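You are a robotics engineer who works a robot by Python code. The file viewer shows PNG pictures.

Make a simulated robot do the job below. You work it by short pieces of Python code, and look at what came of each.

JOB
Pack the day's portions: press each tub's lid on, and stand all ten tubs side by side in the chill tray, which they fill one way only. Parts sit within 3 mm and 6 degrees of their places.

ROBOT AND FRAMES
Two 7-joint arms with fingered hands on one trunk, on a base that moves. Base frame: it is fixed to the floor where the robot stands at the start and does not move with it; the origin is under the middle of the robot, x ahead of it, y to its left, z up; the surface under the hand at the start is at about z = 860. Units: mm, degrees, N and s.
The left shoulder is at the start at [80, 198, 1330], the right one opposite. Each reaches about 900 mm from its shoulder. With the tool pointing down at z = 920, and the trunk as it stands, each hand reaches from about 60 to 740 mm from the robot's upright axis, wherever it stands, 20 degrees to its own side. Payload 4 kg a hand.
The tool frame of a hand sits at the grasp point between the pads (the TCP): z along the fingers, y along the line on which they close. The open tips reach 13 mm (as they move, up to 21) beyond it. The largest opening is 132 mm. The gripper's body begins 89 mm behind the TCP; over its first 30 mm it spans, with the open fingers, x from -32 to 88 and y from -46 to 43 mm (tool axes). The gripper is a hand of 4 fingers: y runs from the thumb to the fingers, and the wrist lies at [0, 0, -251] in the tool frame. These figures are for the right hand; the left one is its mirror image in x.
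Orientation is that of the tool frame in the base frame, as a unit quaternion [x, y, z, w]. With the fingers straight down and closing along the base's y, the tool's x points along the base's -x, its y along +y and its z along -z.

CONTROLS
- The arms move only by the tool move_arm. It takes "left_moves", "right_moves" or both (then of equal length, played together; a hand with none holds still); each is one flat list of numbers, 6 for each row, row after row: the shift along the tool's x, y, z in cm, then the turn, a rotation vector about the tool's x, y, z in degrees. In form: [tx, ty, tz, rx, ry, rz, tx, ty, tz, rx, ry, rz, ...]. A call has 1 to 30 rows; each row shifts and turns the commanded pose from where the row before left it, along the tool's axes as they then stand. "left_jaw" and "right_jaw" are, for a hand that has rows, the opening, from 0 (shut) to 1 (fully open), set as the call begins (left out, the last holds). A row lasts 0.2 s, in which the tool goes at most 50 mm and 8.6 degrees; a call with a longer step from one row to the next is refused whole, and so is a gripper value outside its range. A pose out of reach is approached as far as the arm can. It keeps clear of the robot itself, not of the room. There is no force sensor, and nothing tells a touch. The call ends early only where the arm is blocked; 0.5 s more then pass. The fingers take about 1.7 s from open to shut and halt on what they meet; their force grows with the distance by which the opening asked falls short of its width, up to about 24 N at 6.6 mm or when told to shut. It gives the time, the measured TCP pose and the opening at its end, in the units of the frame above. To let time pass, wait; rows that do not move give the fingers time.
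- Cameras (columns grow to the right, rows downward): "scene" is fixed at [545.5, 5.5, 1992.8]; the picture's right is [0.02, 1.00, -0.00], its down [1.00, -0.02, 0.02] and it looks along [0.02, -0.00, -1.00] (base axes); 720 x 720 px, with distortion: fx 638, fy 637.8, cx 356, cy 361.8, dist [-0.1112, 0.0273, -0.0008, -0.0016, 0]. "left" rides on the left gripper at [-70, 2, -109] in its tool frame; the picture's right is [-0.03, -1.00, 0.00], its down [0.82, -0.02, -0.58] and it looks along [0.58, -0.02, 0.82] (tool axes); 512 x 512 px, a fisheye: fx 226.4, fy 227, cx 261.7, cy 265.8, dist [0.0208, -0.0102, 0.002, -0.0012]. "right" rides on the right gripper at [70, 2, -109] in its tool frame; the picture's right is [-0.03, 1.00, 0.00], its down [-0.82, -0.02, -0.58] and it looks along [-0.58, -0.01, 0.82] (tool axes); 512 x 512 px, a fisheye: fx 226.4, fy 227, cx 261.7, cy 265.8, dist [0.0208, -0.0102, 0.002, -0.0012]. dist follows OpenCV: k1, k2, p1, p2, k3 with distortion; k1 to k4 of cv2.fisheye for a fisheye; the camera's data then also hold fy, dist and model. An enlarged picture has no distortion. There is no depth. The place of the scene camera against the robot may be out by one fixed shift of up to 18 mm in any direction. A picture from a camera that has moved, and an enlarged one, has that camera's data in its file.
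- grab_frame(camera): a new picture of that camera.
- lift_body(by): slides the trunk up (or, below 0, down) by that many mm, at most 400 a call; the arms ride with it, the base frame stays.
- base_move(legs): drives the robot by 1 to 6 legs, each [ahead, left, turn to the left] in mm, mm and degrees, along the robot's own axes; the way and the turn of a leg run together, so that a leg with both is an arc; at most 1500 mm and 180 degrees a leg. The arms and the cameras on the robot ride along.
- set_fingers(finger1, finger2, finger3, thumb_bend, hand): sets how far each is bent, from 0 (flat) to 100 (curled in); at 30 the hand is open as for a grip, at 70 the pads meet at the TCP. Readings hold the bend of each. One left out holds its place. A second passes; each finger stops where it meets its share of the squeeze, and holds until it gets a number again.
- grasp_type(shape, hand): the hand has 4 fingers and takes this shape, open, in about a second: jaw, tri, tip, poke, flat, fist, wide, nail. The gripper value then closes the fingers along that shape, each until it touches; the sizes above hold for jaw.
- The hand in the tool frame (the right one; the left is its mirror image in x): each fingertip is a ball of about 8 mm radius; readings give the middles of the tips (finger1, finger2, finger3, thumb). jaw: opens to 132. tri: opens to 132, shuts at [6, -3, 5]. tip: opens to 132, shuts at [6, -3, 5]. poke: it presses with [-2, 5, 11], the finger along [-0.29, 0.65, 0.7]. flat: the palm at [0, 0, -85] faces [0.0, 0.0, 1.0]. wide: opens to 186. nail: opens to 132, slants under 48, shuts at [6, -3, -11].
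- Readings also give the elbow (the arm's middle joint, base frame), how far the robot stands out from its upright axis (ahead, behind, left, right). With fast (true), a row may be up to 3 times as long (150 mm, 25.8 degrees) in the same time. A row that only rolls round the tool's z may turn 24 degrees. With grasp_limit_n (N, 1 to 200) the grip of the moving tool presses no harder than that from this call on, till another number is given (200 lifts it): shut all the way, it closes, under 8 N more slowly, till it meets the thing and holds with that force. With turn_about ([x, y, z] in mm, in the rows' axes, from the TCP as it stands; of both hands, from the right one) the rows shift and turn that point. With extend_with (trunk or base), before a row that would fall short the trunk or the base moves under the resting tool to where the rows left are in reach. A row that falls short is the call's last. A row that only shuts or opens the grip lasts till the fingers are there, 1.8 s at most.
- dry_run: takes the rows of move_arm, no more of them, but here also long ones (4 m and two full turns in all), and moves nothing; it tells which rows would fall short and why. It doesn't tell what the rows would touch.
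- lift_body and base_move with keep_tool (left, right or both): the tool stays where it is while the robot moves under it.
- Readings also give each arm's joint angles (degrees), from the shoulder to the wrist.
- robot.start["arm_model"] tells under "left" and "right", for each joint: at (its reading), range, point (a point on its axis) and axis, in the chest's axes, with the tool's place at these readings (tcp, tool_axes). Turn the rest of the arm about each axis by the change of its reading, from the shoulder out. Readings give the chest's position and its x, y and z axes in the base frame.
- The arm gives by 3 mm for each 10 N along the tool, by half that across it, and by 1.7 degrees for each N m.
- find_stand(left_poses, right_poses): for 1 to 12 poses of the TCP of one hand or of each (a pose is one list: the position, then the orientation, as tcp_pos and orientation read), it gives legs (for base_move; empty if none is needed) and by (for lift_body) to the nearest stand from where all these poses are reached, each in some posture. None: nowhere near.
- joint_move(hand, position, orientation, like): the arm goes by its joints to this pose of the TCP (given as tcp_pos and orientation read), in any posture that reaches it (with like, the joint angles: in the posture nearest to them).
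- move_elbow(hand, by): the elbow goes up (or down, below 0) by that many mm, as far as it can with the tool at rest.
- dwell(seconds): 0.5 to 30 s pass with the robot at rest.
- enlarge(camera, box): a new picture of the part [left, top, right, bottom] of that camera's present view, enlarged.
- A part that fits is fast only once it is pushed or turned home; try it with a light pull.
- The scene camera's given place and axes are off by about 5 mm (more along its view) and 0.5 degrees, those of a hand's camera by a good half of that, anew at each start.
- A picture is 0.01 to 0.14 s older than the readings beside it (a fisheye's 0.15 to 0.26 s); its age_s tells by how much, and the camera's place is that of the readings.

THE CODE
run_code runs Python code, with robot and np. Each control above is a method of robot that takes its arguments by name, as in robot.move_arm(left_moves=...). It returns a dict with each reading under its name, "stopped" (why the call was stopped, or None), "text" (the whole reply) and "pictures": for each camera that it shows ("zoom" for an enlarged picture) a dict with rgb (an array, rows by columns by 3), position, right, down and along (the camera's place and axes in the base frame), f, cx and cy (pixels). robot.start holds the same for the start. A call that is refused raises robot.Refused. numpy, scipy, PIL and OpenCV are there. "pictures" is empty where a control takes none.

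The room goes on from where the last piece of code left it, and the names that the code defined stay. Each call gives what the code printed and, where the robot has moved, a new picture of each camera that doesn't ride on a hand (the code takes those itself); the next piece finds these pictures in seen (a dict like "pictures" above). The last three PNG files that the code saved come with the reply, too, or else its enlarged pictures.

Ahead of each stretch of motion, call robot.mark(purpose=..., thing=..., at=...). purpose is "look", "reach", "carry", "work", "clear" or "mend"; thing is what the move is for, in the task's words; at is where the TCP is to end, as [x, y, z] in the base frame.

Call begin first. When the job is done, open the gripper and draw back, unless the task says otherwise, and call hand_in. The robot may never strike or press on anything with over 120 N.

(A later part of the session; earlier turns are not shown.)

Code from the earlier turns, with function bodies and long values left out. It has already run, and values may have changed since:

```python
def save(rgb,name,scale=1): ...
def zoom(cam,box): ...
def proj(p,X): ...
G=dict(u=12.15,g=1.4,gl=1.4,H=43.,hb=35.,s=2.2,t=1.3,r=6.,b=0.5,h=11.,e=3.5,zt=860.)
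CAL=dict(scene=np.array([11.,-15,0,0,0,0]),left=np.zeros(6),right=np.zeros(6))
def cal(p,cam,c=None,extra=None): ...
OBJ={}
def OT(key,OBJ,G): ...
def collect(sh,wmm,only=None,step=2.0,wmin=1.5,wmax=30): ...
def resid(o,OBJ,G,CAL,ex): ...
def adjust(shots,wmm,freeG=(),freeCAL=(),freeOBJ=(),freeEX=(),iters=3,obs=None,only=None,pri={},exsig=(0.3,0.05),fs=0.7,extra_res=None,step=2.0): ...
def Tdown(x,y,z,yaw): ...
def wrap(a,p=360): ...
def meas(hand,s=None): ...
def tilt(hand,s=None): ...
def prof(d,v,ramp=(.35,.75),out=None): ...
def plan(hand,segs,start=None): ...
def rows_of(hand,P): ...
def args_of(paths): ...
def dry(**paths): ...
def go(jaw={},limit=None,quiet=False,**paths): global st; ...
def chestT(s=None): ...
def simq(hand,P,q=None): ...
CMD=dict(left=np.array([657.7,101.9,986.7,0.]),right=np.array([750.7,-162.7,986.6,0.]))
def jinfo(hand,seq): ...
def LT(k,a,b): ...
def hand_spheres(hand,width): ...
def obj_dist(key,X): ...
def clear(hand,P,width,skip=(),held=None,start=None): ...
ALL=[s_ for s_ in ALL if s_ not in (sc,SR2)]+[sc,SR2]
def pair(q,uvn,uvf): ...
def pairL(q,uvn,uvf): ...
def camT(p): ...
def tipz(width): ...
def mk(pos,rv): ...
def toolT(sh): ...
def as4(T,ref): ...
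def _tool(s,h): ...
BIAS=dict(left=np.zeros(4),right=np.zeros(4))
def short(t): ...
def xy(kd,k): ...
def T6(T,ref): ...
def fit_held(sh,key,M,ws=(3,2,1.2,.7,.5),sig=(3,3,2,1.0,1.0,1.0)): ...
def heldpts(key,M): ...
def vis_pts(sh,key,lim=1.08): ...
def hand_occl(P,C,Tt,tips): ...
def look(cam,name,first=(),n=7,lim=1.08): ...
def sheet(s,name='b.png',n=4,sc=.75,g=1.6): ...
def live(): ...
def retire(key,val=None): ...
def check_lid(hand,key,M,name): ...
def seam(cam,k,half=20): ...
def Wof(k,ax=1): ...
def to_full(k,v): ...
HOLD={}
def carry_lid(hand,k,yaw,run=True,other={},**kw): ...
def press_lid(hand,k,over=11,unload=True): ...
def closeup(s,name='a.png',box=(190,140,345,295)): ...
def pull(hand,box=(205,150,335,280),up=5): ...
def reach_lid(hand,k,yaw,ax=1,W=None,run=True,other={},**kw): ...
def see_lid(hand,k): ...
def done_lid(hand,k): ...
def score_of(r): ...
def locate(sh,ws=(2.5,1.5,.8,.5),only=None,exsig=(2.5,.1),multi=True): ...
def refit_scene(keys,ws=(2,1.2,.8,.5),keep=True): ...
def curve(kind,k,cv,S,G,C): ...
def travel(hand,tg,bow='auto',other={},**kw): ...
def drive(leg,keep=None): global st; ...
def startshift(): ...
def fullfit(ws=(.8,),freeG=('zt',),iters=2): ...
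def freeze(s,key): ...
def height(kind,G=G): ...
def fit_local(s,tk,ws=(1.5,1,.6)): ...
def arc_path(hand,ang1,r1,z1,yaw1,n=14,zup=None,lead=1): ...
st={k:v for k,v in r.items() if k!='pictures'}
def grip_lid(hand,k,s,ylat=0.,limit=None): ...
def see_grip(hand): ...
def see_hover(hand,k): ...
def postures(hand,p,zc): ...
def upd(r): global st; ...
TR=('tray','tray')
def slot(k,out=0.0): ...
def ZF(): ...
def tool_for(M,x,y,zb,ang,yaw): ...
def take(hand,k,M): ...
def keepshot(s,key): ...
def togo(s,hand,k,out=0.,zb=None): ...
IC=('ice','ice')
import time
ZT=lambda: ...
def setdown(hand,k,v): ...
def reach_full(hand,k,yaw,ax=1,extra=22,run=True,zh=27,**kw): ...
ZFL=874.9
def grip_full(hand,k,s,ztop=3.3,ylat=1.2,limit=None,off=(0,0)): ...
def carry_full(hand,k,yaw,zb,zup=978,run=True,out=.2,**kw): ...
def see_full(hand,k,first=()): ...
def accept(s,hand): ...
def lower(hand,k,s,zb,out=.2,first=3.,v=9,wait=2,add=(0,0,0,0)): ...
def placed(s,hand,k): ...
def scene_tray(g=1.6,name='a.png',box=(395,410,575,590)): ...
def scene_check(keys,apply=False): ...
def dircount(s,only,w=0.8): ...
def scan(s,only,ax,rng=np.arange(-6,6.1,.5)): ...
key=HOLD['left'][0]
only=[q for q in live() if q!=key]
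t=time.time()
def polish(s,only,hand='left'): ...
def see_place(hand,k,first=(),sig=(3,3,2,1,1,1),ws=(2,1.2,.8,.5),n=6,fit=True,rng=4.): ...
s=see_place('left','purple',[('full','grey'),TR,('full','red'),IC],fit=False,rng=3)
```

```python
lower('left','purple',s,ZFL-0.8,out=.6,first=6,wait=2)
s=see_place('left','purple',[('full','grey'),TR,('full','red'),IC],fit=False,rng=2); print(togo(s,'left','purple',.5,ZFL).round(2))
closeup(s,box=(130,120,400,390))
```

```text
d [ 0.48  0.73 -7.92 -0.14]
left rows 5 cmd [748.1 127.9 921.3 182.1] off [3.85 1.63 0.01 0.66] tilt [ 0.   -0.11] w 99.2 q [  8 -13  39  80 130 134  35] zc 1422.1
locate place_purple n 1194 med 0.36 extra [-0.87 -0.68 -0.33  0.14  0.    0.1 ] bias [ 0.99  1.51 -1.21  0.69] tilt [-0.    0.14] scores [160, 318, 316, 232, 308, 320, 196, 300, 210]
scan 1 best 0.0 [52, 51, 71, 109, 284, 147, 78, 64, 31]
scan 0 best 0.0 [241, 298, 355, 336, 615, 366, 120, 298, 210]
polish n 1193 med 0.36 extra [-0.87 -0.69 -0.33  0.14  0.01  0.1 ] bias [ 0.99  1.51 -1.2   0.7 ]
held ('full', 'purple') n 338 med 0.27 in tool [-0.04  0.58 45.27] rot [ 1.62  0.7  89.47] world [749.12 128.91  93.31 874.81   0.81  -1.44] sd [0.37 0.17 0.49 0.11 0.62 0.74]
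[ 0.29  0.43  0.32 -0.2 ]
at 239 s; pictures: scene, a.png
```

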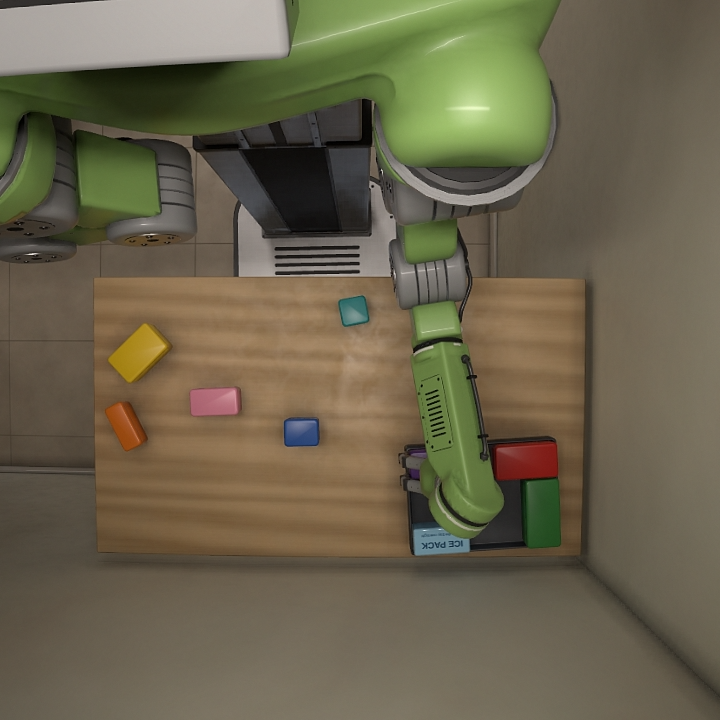

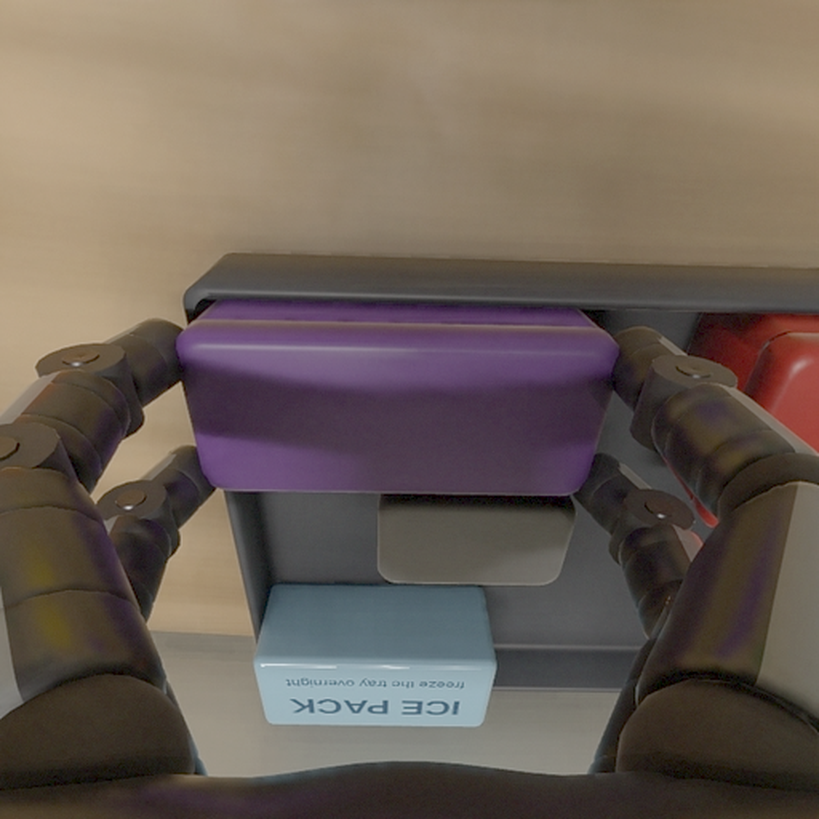

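```python
placed(s,'left','purple')
BIAS['left']=np.array([1.8,-0.5,-0.8,0.15])
P,W=reach_full('left','yellow',132,ax=1,extra=62,zup=958,lead=1,bow=(20,-10),run=False)
print(clear('left',P[:4],W,skip=[('full','purple')]))
sl=slot('yellow',.5)
for w in (55,69,75):
    for yaw in (92.45,272.45):
        p=np.array([sl[0],sl[1],922.5,yaw])-BIAS['left']; print(w,yaw,clear('left',[p],w,start=p))
```

```text
purple placed [748.6  128.58  92.65 874.58  -0.09   0.23] vs slot [-0.85 -0.99  0.2 ]
W 120.7 rows 22 every row is in reach {'purple_full': 3.6, 'grey_full': 8.7, 'red_full': 21.9, 'tray_tray': 23.3}
at grip {'yellow_full': 29.1, 'pink_full': 34.7, 'orange_full': 58.9, 'blue_full': 200.9}
{'grey_full': 10.3, 'tray_tray': 13.4, 'red_full': 16.3, 'green_full': 69.5}
55 92.45 {'front': 10.0, 'tray_tray': 14.7, 'green_full': 22.8, 'ice_ice': 25.0}
55 272.45 {'front': 10.0, 'tray_tray': 14.7, 'green_full': 22.8, 'ice_ice': 25.0}
69 92.45 {'front': 7.5, 'tray_tray': 15.6, 'grey_full': 22.4, 'green_full': 22.8}
69 272.45 {'front': 7.5, 'tray_tray': 15.6, 'grey_full': 22.4, 'green_full': 22.8}
75 92.45 {'front': 6.8, 'tray_tray': 16.6, 'grey_full': 20.9, 'green_full': 22.8}
75 272.45 {'front': 6.8, 'tray_tray': 16.6, 'grey_full': 20.9, 'green_full': 22.8}
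at 239 s; pictures: scene
```

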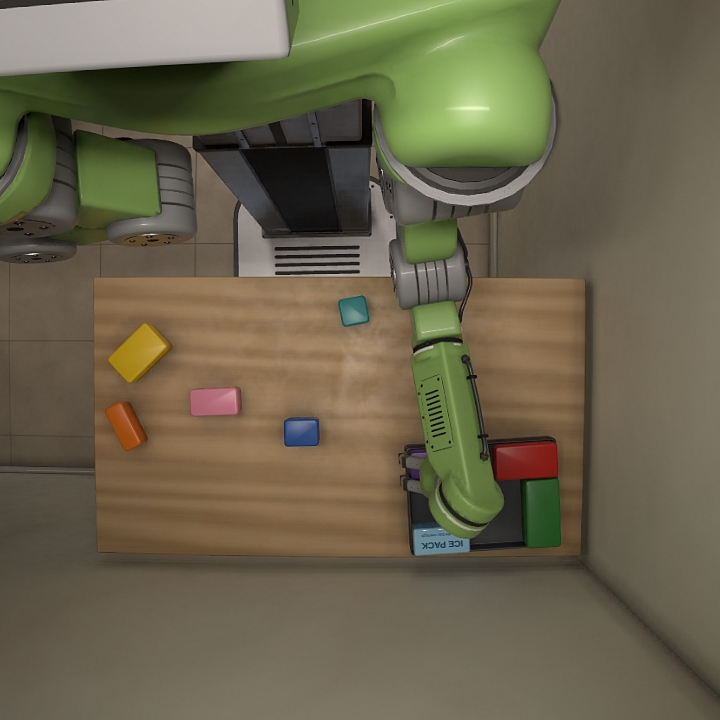

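```python
sel=[x for x in ALL if x.name.startswith('place_')]
print([(i,x.name) for i,x in enumerate(sel)])
ims=[]
from PIL import Image, ImageDraw
def wall_over(x):
    c=cal(x.base,x.cam,extra=x.extra); im=Image.fromarray(np.clip(x.base['rgb'].astype(float)*1.6,0,255).astype(np.uint8)).resize((1024,1024),Image.LANCZOS); d=ImageDraw.Draw(im)
    yc=397.; xc=925+.018*(yc+828)
    for z in np.arange(500,1100,20):
        u=proj(c,np.array([[xc,yc,z]]))[0]*2+.5; d.ellipse([u[0]-1.5,u[1]-1.5,u[0]+1.5,u[1]+1.5],fill=(255,0,0))
    return np.array(im)
save(wall_over(sel[1]),'a.png'); save(wall_over([x for x in sel if x.name=='place_red'][-1]),'b.png'); save(wall_over([x for x in sel if x.name=='place_green'][-1]),'c.png')
```

```text
[(0, 'place_grey'), (1, 'place_grey'), (2, 'place_green'), (3, 'place_green'), (4, 'place_green'), (5, 'place_green'), (6, 'place_red'), (7, 'place_red'), (8, 'place_red'), (9, 'place_purple'), (10, 'place_purple'), (11, 'place_purple')]
at 239 s; pictures: a.png, b.png, c.png
```

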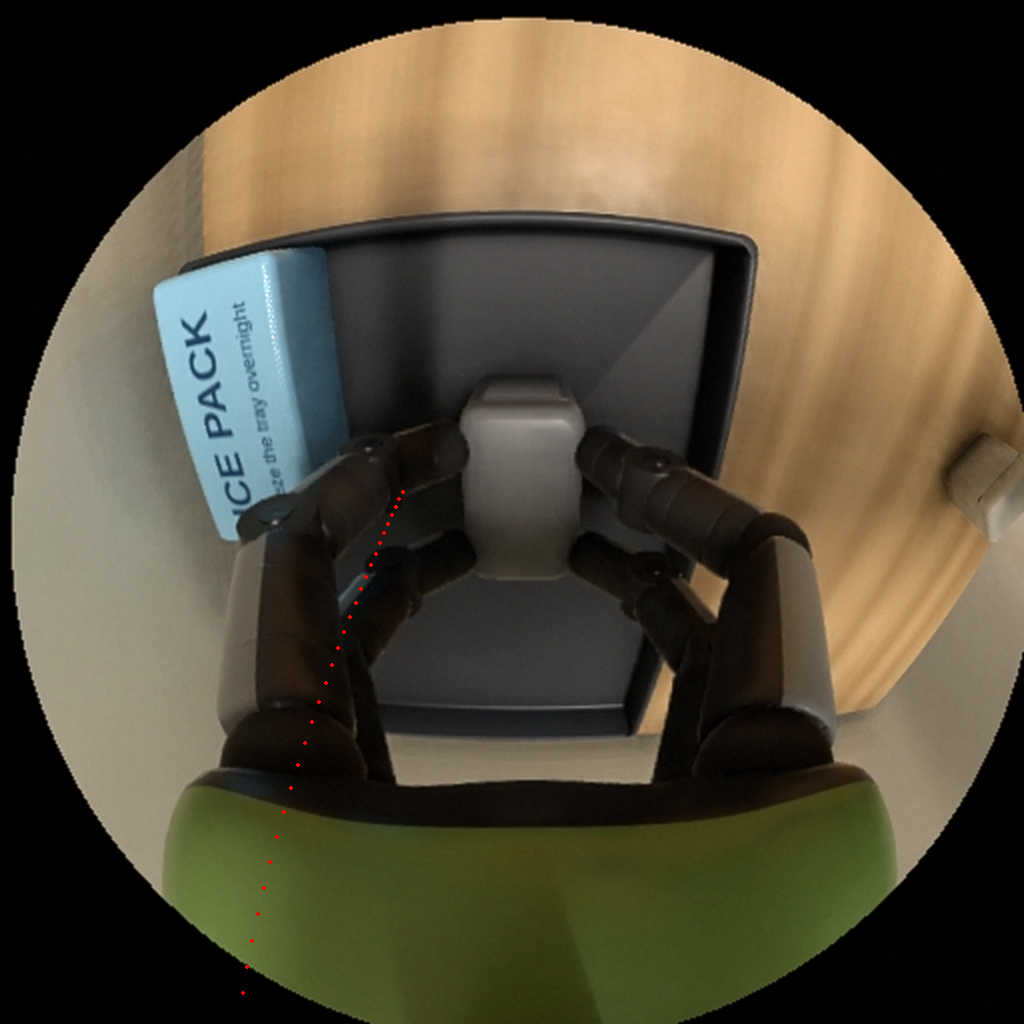

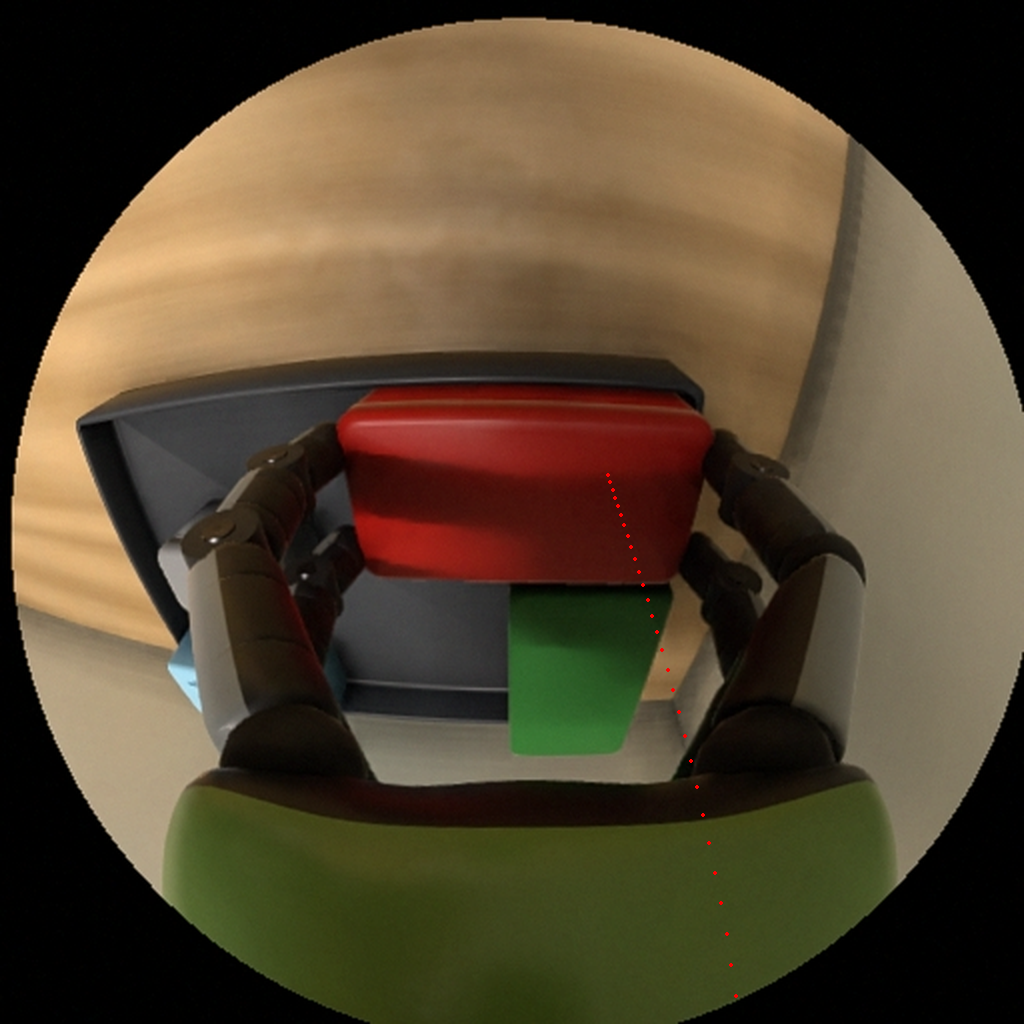

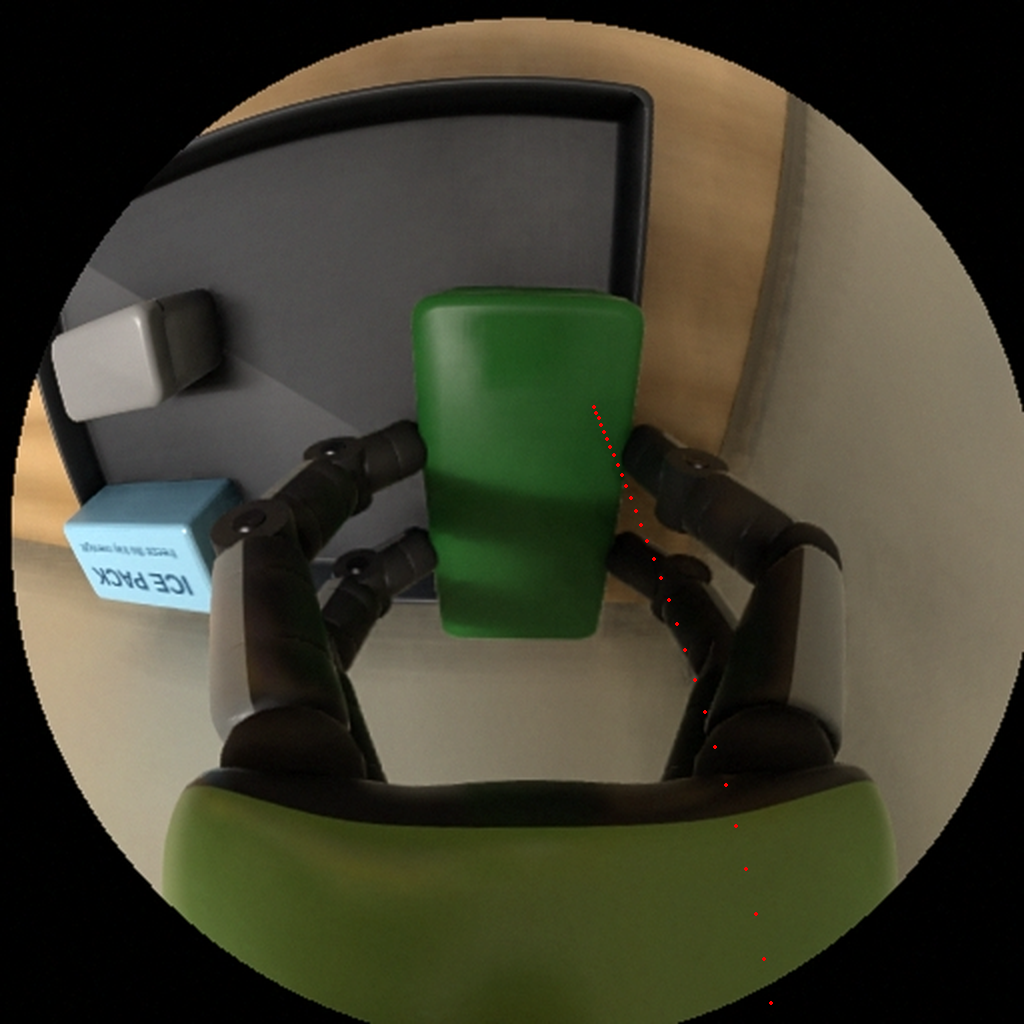

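```python
def over(p,cam,extra,g=2.0,sc=1):
    c=cal(p,cam,extra=extra); a=p['rgb'].astype(float); a=(a-np.percentile(a,2))/(np.percentile(a,98)-np.percentile(a,2))*255
    im=Image.fromarray(np.clip(a,0,255).astype(np.uint8)).resize((768,768),Image.LANCZOS); d=ImageDraw.Draw(im); f=768/p['rgb'].shape[0]
    for dx,col in ((0,(255,0,0)),(-10,(0,0,255))):
        yc=397.; xc=925+.018*(yc+828)+dx
        for z in np.arange(700,1400,20):
            u=(proj(c,np.array([[xc,yc,z]]))[0]+.5)*f; d.ellipse([u[0]-1.5,u[1]-1.5,u[0]+1.5,u[1]+1.5],fill=col)
    return np.array(im)
z=zoom('scene',[560,535,700,675]); x=sel[7]
save(np.hstack([over(z,'scene',None),over(x.pics[2],'left',x.extra)]),'a.png')
```

```text
at 239 s; pictures: a.png
```

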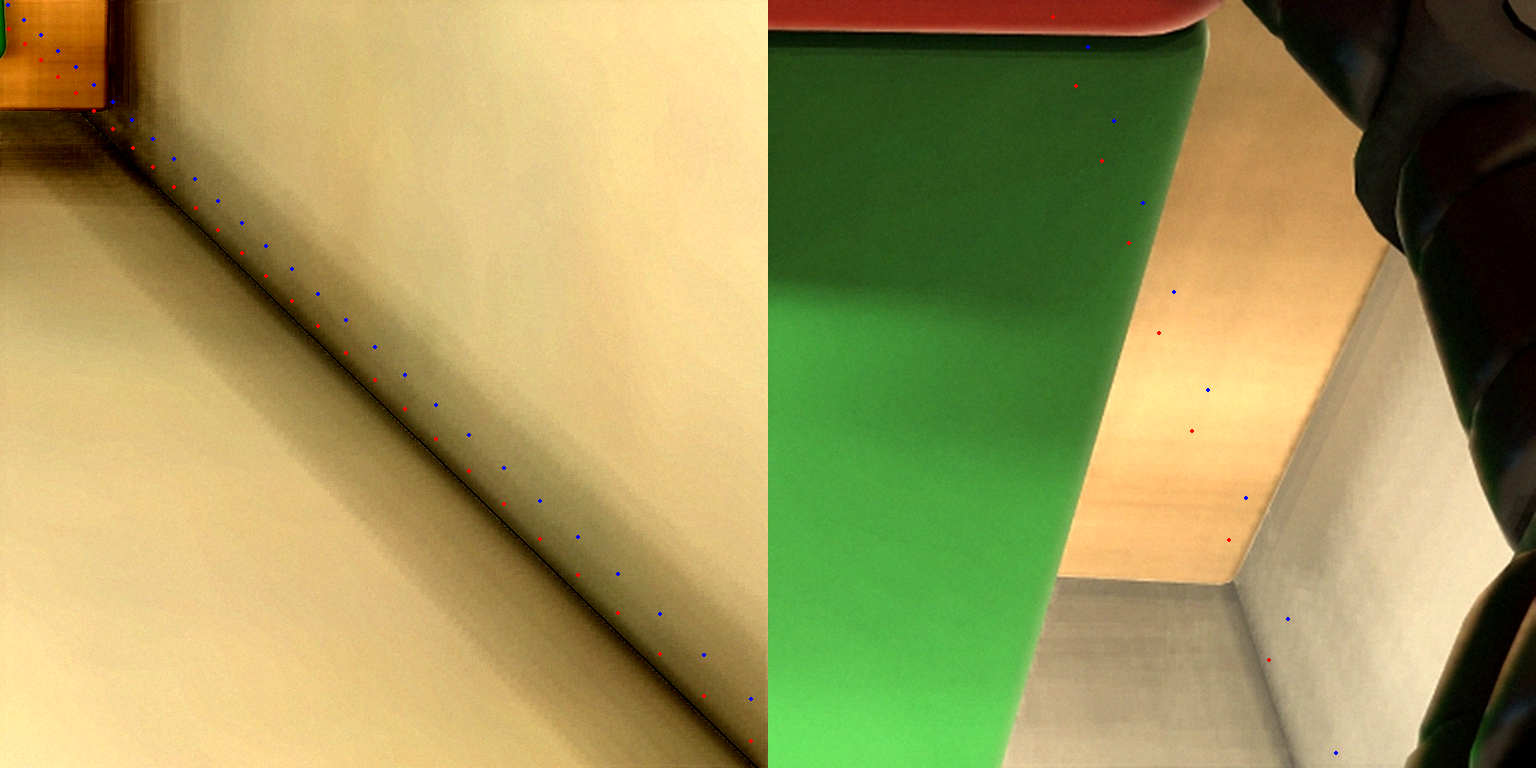

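```python
P,W=reach_full('left','yellow',132,ax=1,extra=62,zup=958,lead=1,bow=(20,-10))
s=see_full('left','yellow'); print(s.ok); sheet(s)
r=scene_check([('full','grey'),('full','green'),('full','red'),('full','purple'),TR])
sh=scene_tray()
```

```text
W 120.7 rows 22 every row is in reach {'purple_full': 3.6, 'grey_full': 8.7, 'red_full': 21.9, 'tray_tray': 23.3}
at grip {'yellow_full': 29.1, 'pink_full': 34.7, 'orange_full': 58.9, 'blue_full': 200.9}
left rows 22 cmd [ 552.4 -386.   931.   132.3] off [ 4.29  0.21 -2.07  0.12] tilt [0.15 0.06] w 121.2 q [-70  19  20  62 135 127  67] zc 1423.4
locate at_yellow n 244 med 0.54 extra [-0.39  1.5   0.79 -0.01 -0.03 -0.01] bias [ 3.26  1.19 -1.57  0.05] tilt [0.21 0.07] scores [59, 59, 29, 60, 58, 59, 55, 61, 58]
local ('full', 'yellow') [ 0.04 -0.04 -0.01] n 141 med 0.61
True
grey change [-0.13  0.07  0.02] vs slot [ 0.28 -0.17  0.23] n 48 med 0.21
green change [-0.11 -0.04  0.06] vs slot [ 0.32  0.78 -0.18] n 134 med 0.3
red change [-0.06 -0.13 -0.08] vs slot [-1.09  0.1  -0.38] n 146 med 0.24
purple change [-0.46  0.47  0.25] vs slot [-1.32 -0.52  0.44] n 135 med 0.42
tray change [-0.01 -0.07  0.04]  n 387 med 0.21
at 244 s; pictures: scene, b.png, a.png
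```

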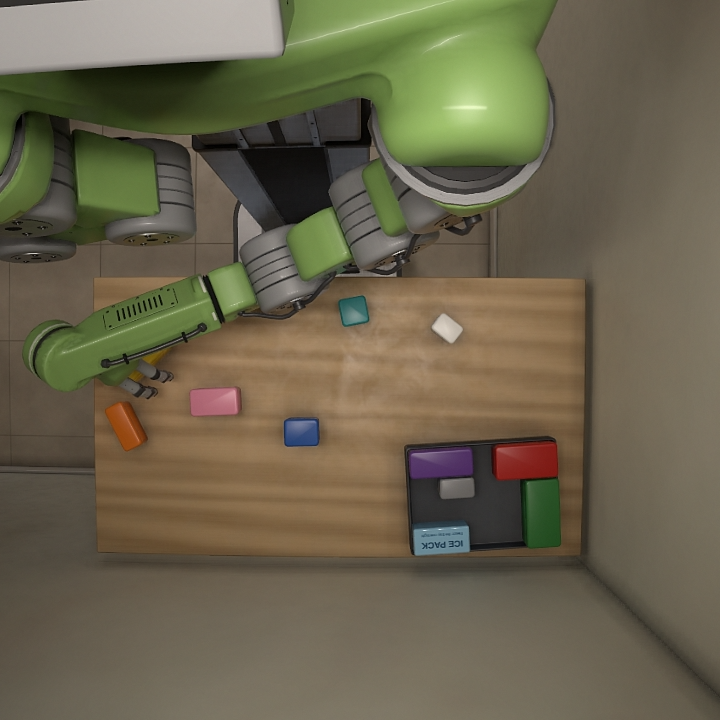

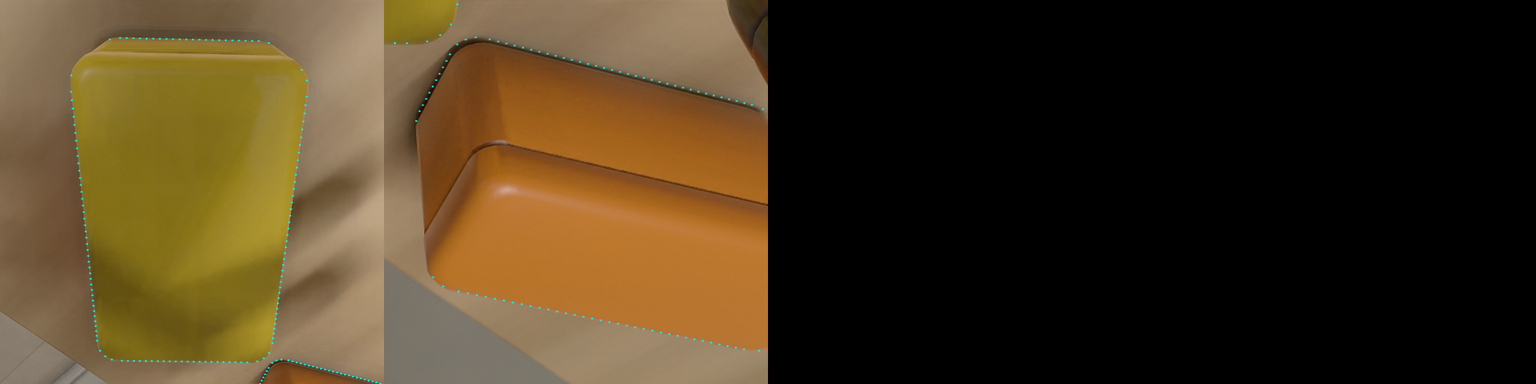

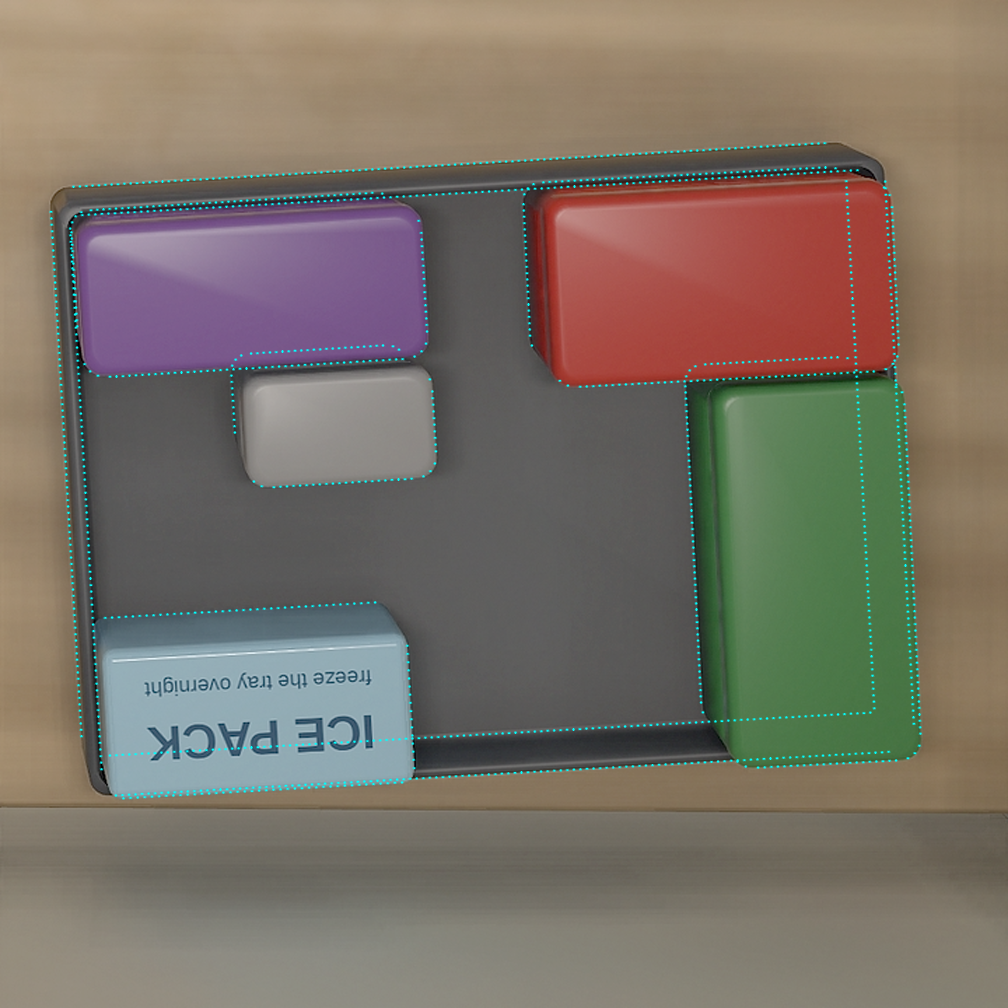

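```python
OBJ[('full','purple')][:3]+=[-.3,.3,.15]
def grip_full(hand,k,s,ztop=3.3,ylat=1.2,limit=None,off=(0,0),pre=None):
    key=('full',k); T=toolT(s); me=as4(T,CMD[hand][3]); v=OBJ[key][:3]+s.adj[:3]
    tg=np.array([v[0],v[1],ZT()+ztop,me[3]+wrap(v[2]-me[3],90)]); tg[:2]-=(Tdown(*tg)[:2,:2]@[off[0],ylat+off[1]])
    d=tg-me; c=CMD[hand].copy(); assert s.ok and np.abs(d[:2]).max()<8,d
    f=np.cumsum(prof(-d[2],10,(.5,),(.25,.6)))
    go(**{hand:[c+d*[min(1,2.5*x+.3),min(1,2.5*x+.3),x,min(1,2.5*x+.3)] for x in f]},quiet=True,jaw={} if pre is None else {hand:pre})
    go(**{hand:[CMD[hand]]*2},jaw={hand:0},limit=limit); print(st[hand+'_fingertips'])
    BIAS[hand]=np.array(s.bias); OBJ[key][:3]=v
    M=np.linalg.inv(Tdown(*tg))@OT(key,OBJ,G); take(hand,k,M); return M
M=grip_full('left','yellow',s,ztop=3.0,pre=78)
BIAS['left']=np.array([1.5,2.3,-1.6,0.2])
P=carry_full('left','yellow',92,927,run=False,v=43,out=0,zup=980); print(P[-7:].round(1))
s=look('left','grip',[('full','yellow')],n=1); closeup(s,box=(130,120,400,390))
```

```text
left rows 2 cmd [ 551.9 -386.9  907.7  132.4] off [3.92 0.54 0.66 0.03] tilt [0.15 0.06] w 53.1 q [-70  20  17  61 138 121  71] zc 1423.4
[[-18.2, 34.7, 5.2], [18.2, 34.0, 5.0], [18.3, -33.3, 4.8], [-18.4, -33.8, 5.1]]
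rows 25 every row is in reach {'front': 9.3, 'green_full': 10.3, 'ice_ice': 12.6, 'purple_full': 13.5}
[[813.6 112.8 980.   99.5]
 [832.2 148.2 980.   97.2]
 [850.8 183.7 980.   94.8]
 [864.7 210.2 977.5  93.1]
 [871.2 222.6 975.9  92.3]
 [871.2 222.6 975.9  92.3]
 [871.2 222.6 975.9  92.3]]
at 248 s; pictures: scene, a.png
```

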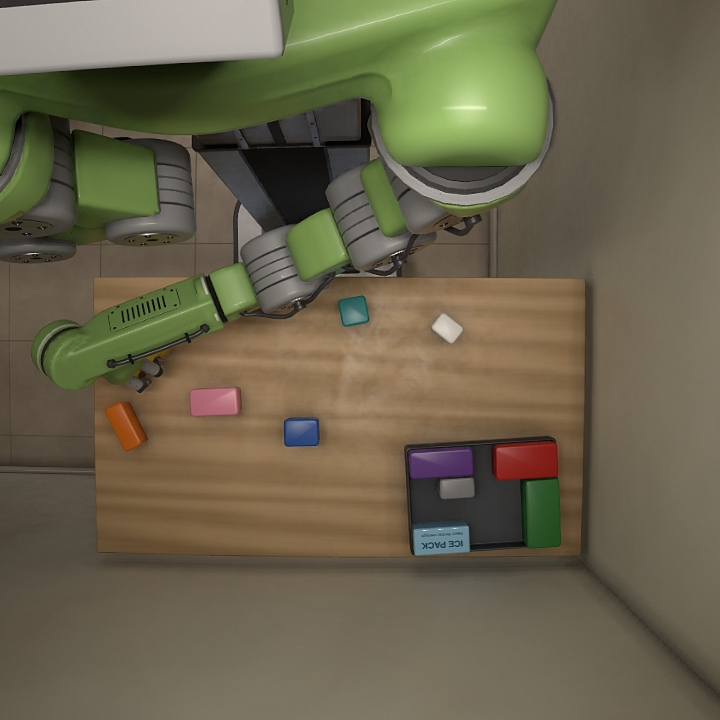

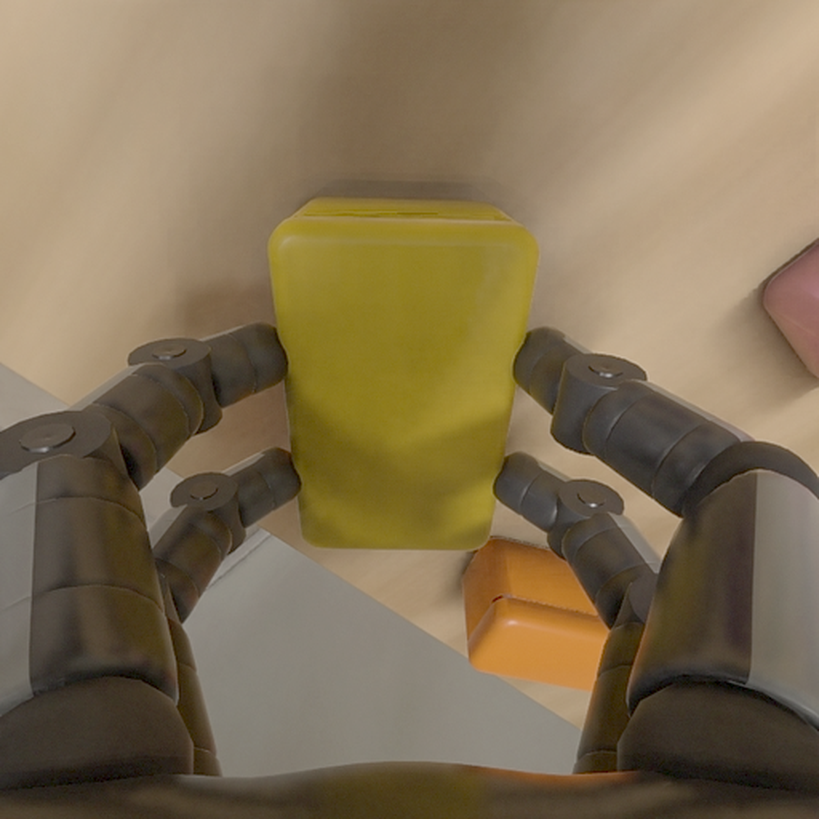

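```python
BIAS['left']=np.array([2.2,2.3,-1.6,0.2])
P=carry_full('left','yellow',92,927,v=42,out=0,zup=980)
s=see_place('left','yellow',[('full','green'),IC,('full','grey'),('full','red'),TR]); print(togo(s,'left','yellow',.5,ZFL).round(2))
sheet(s)
```

```text
rows 25 every row is in reach {'front': 10.0, 'green_full': 10.3, 'ice_ice': 12.6, 'purple_full': 13.5}
left rows 25 cmd [870.5 222.6 975.9  92.3] off [ 4.02  2.16 -2.09  0.18] tilt [0.24 0.09] w 52.9 q [ 17  14  45  44 134 128 -60] zc 1416.3
locate place_yellow n 1092 med 0.47 extra [ 1.35  1.88  0.3   0.03 -0.   -0.03] bias [ 2.93  3.31 -0.93  0.28] tilt [0.3  0.06] scores [329, 325, 327, 267, 231, 279, 250, 211, 286]
scan 1 best 0.0 [136, 143, 120, 191, 240, 256, 78, 245, 417, 173, 134, 130, 167, 122, 89, 118, 115]
scan 0 best 0.0 [120, 89, 84, 129, 130, 199, 214, 182, 349, 234, 173, 132, 193, 199, 179, 143, 119]
polish n 1094 med 0.49 extra [ 1.39  1.84  0.33  0.05  0.   -0.04] bias [ 2.95  3.3  -0.92  0.27]
held ('full', 'yellow') n 260 med 0.72 in tool [-0.    0.21 47.32] rot [-0.03  0.64 -0.19] world [873.47 225.99  92.71 927.65  -0.57  -0.3 ] sd [0.13 0.16 0.1  0.16 0.31 0.2 ]
[ -1.38  -1.3  -52.74  -0.25]
at 253 s; pictures: scene, b.png
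```

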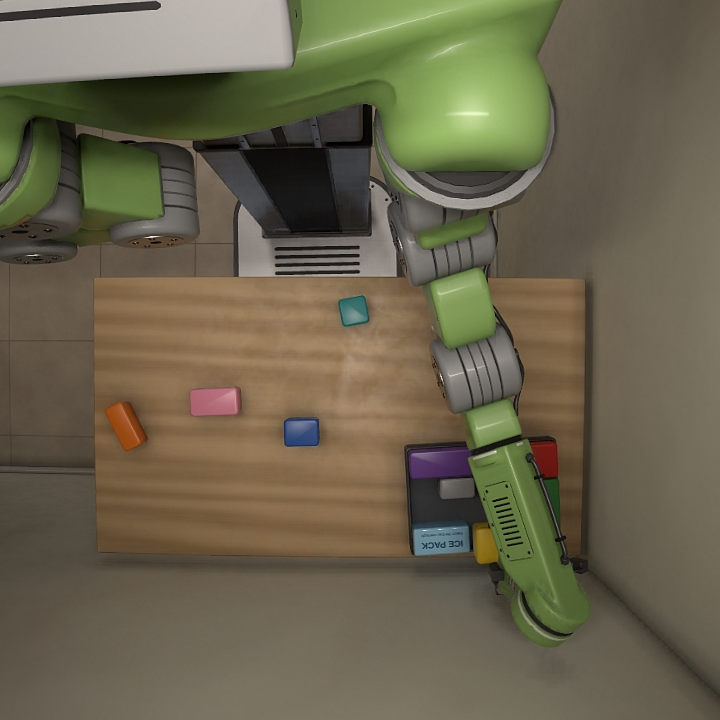

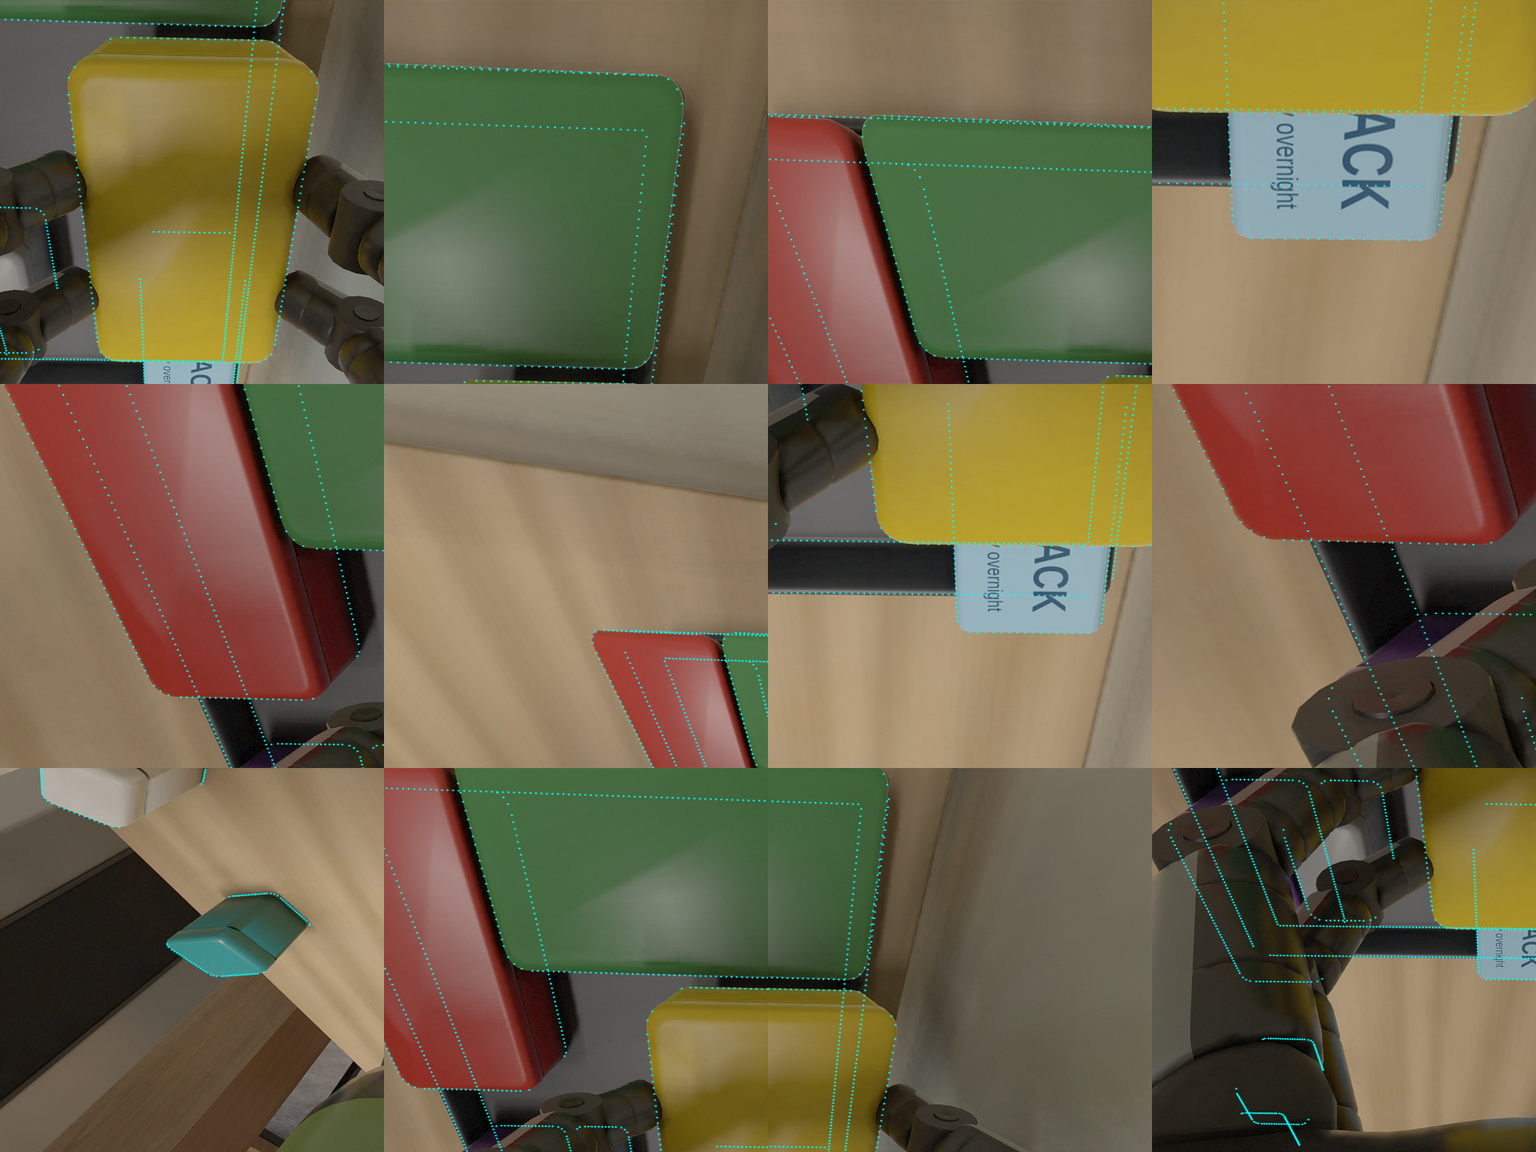

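```python
lower('left','yellow',s,ZFL+7,out=.3,v=10,add=(0.6,1.2,0,0))
s=see_place('left','yellow',[('full','green'),IC,('full','grey'),('full','red'),TR],fit=False,rng=3); print(togo(s,'left','yellow',.5,ZFL).round(2))
sheet(s)
```

```text
d [ -0.98  -0.11 -45.74  -0.25]
left rows 10 cmd [869.5 222.5 930.1  92. ] off [ 2.8   3.27 -2.04  0.1 ] tilt [ 0. -0.] w 52.9 q [ 16  16  37  44 140 119 -55] zc 1416.3
locate place_yellow n 817 med 0.64 extra [ 1.21  2.01 -0.82 -0.22 -0.02 -0.13] bias [ 3.06  2.64 -2.05  0.04] tilt [ 0.13 -0.08] scores [211, 212, 214, 200, 151, 203, 190, 185, 204]
scan 1 best 0.0 [115, 130, 130, 155, 120, 147, 285, 147, 181, 116, 95, 90, 68]
scan 0 best 0.0 [64, 61, 114, 127, 123, 134, 286, 167, 78, 148, 131, 133, 110]
polish n 819 med 0.64 extra [ 1.29  2.02 -0.84 -0.23 -0.   -0.15] bias [ 3.08  2.64 -2.07  0.02]
held ('full', 'yellow') n 176 med 0.56 in tool [ 0.26  0.34 47.47] rot [-0.16 -0.2  -0.06] world [872.35 224.82  92.09 880.6    0.11   0.05] sd [0.14 0.21 0.1  0.19 0.36 0.23]
[-0.45 -0.46 -5.85  0.24]
at 256 s; pictures: scene, b.png
```

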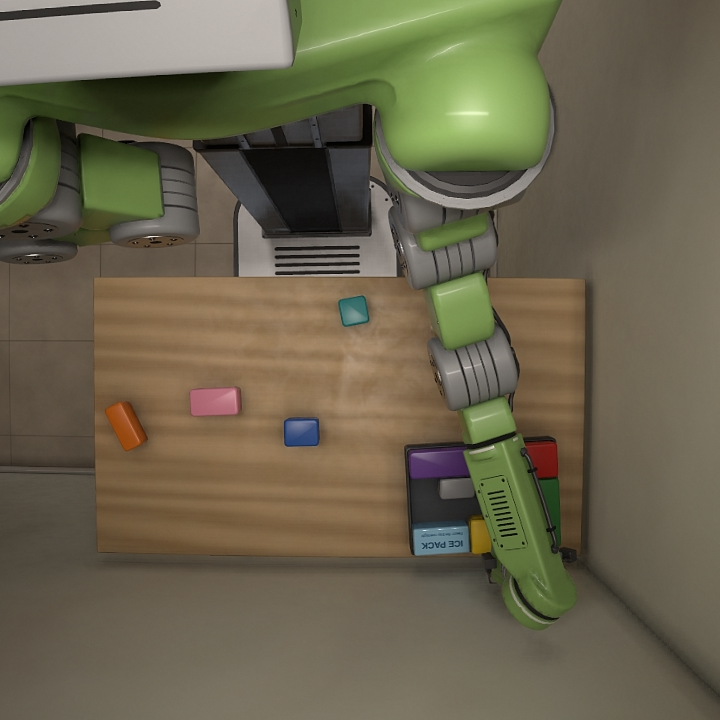

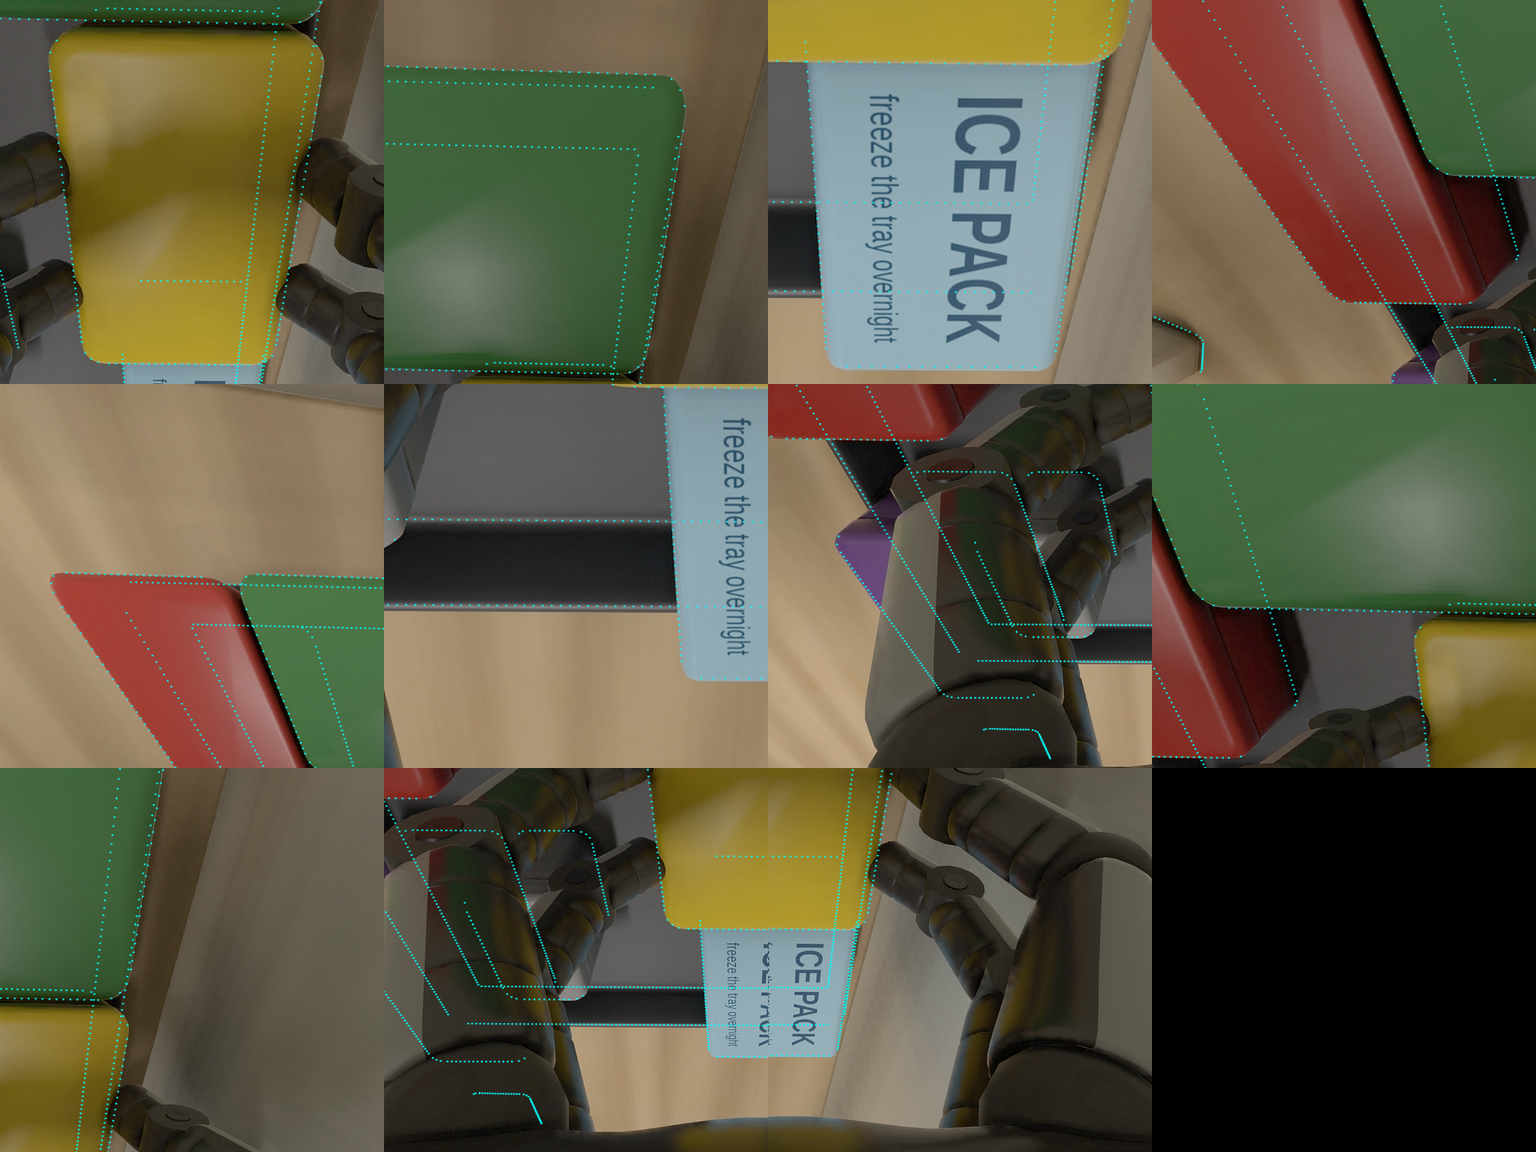

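```python
lower('left','yellow',s,ZFL-0.8,out=.7,first=6,wait=2,add=(0,.45,0,0))
s=see_place('left','yellow',[('full','green'),IC,('full','grey'),('full','red'),TR],fit=False,rng=2); print(togo(s,'left','yellow',.5,ZFL).round(2))
closeup(s,box=(130,120,400,390))
```

```text
d [-0.25  0.   -6.65  0.24]
left rows 5 cmd [869.3 222.5 923.5  92.2] off [ 1.24  1.67 -0.79  0.35] tilt [ 0. -0.] w 52.9 q [ 17  16  36  44 140 118 -54] zc 1416.3
locate place_yellow n 686 med 0.56 extra [ 1.41  1.33 -0.92 -0.1  -0.05 -0.15] bias [ 2.72  2.86 -1.27  0.31] tilt [0.13 0.06] scores [193, 192, 192, 107, 125, 192, 119, 174, 194]
scan 1 best 0.0 [148, 68, 53, 171, 250, 89, 78, 97, 128]
scan 0 best 0.0 [102, 103, 137, 122, 266, 148, 90, 132, 150]
polish n 687 med 0.56 extra [ 1.42  1.33 -0.91 -0.1  -0.05 -0.15] bias [ 2.72  2.86 -1.26  0.31]
held ('full', 'yellow') n 214 med 0.27 in tool [ 0.4   0.27 47.48] rot [-0.11 -0.25  0.  ] world [871.83 225.03  92.55 874.75   0.3   -0.  ] sd [0.12 0.18 0.08 0.17 0.3  0.19]
[ 0.16 -0.75 -0.01 -0.28]
at 257 s; pictures: scene, a.png
```

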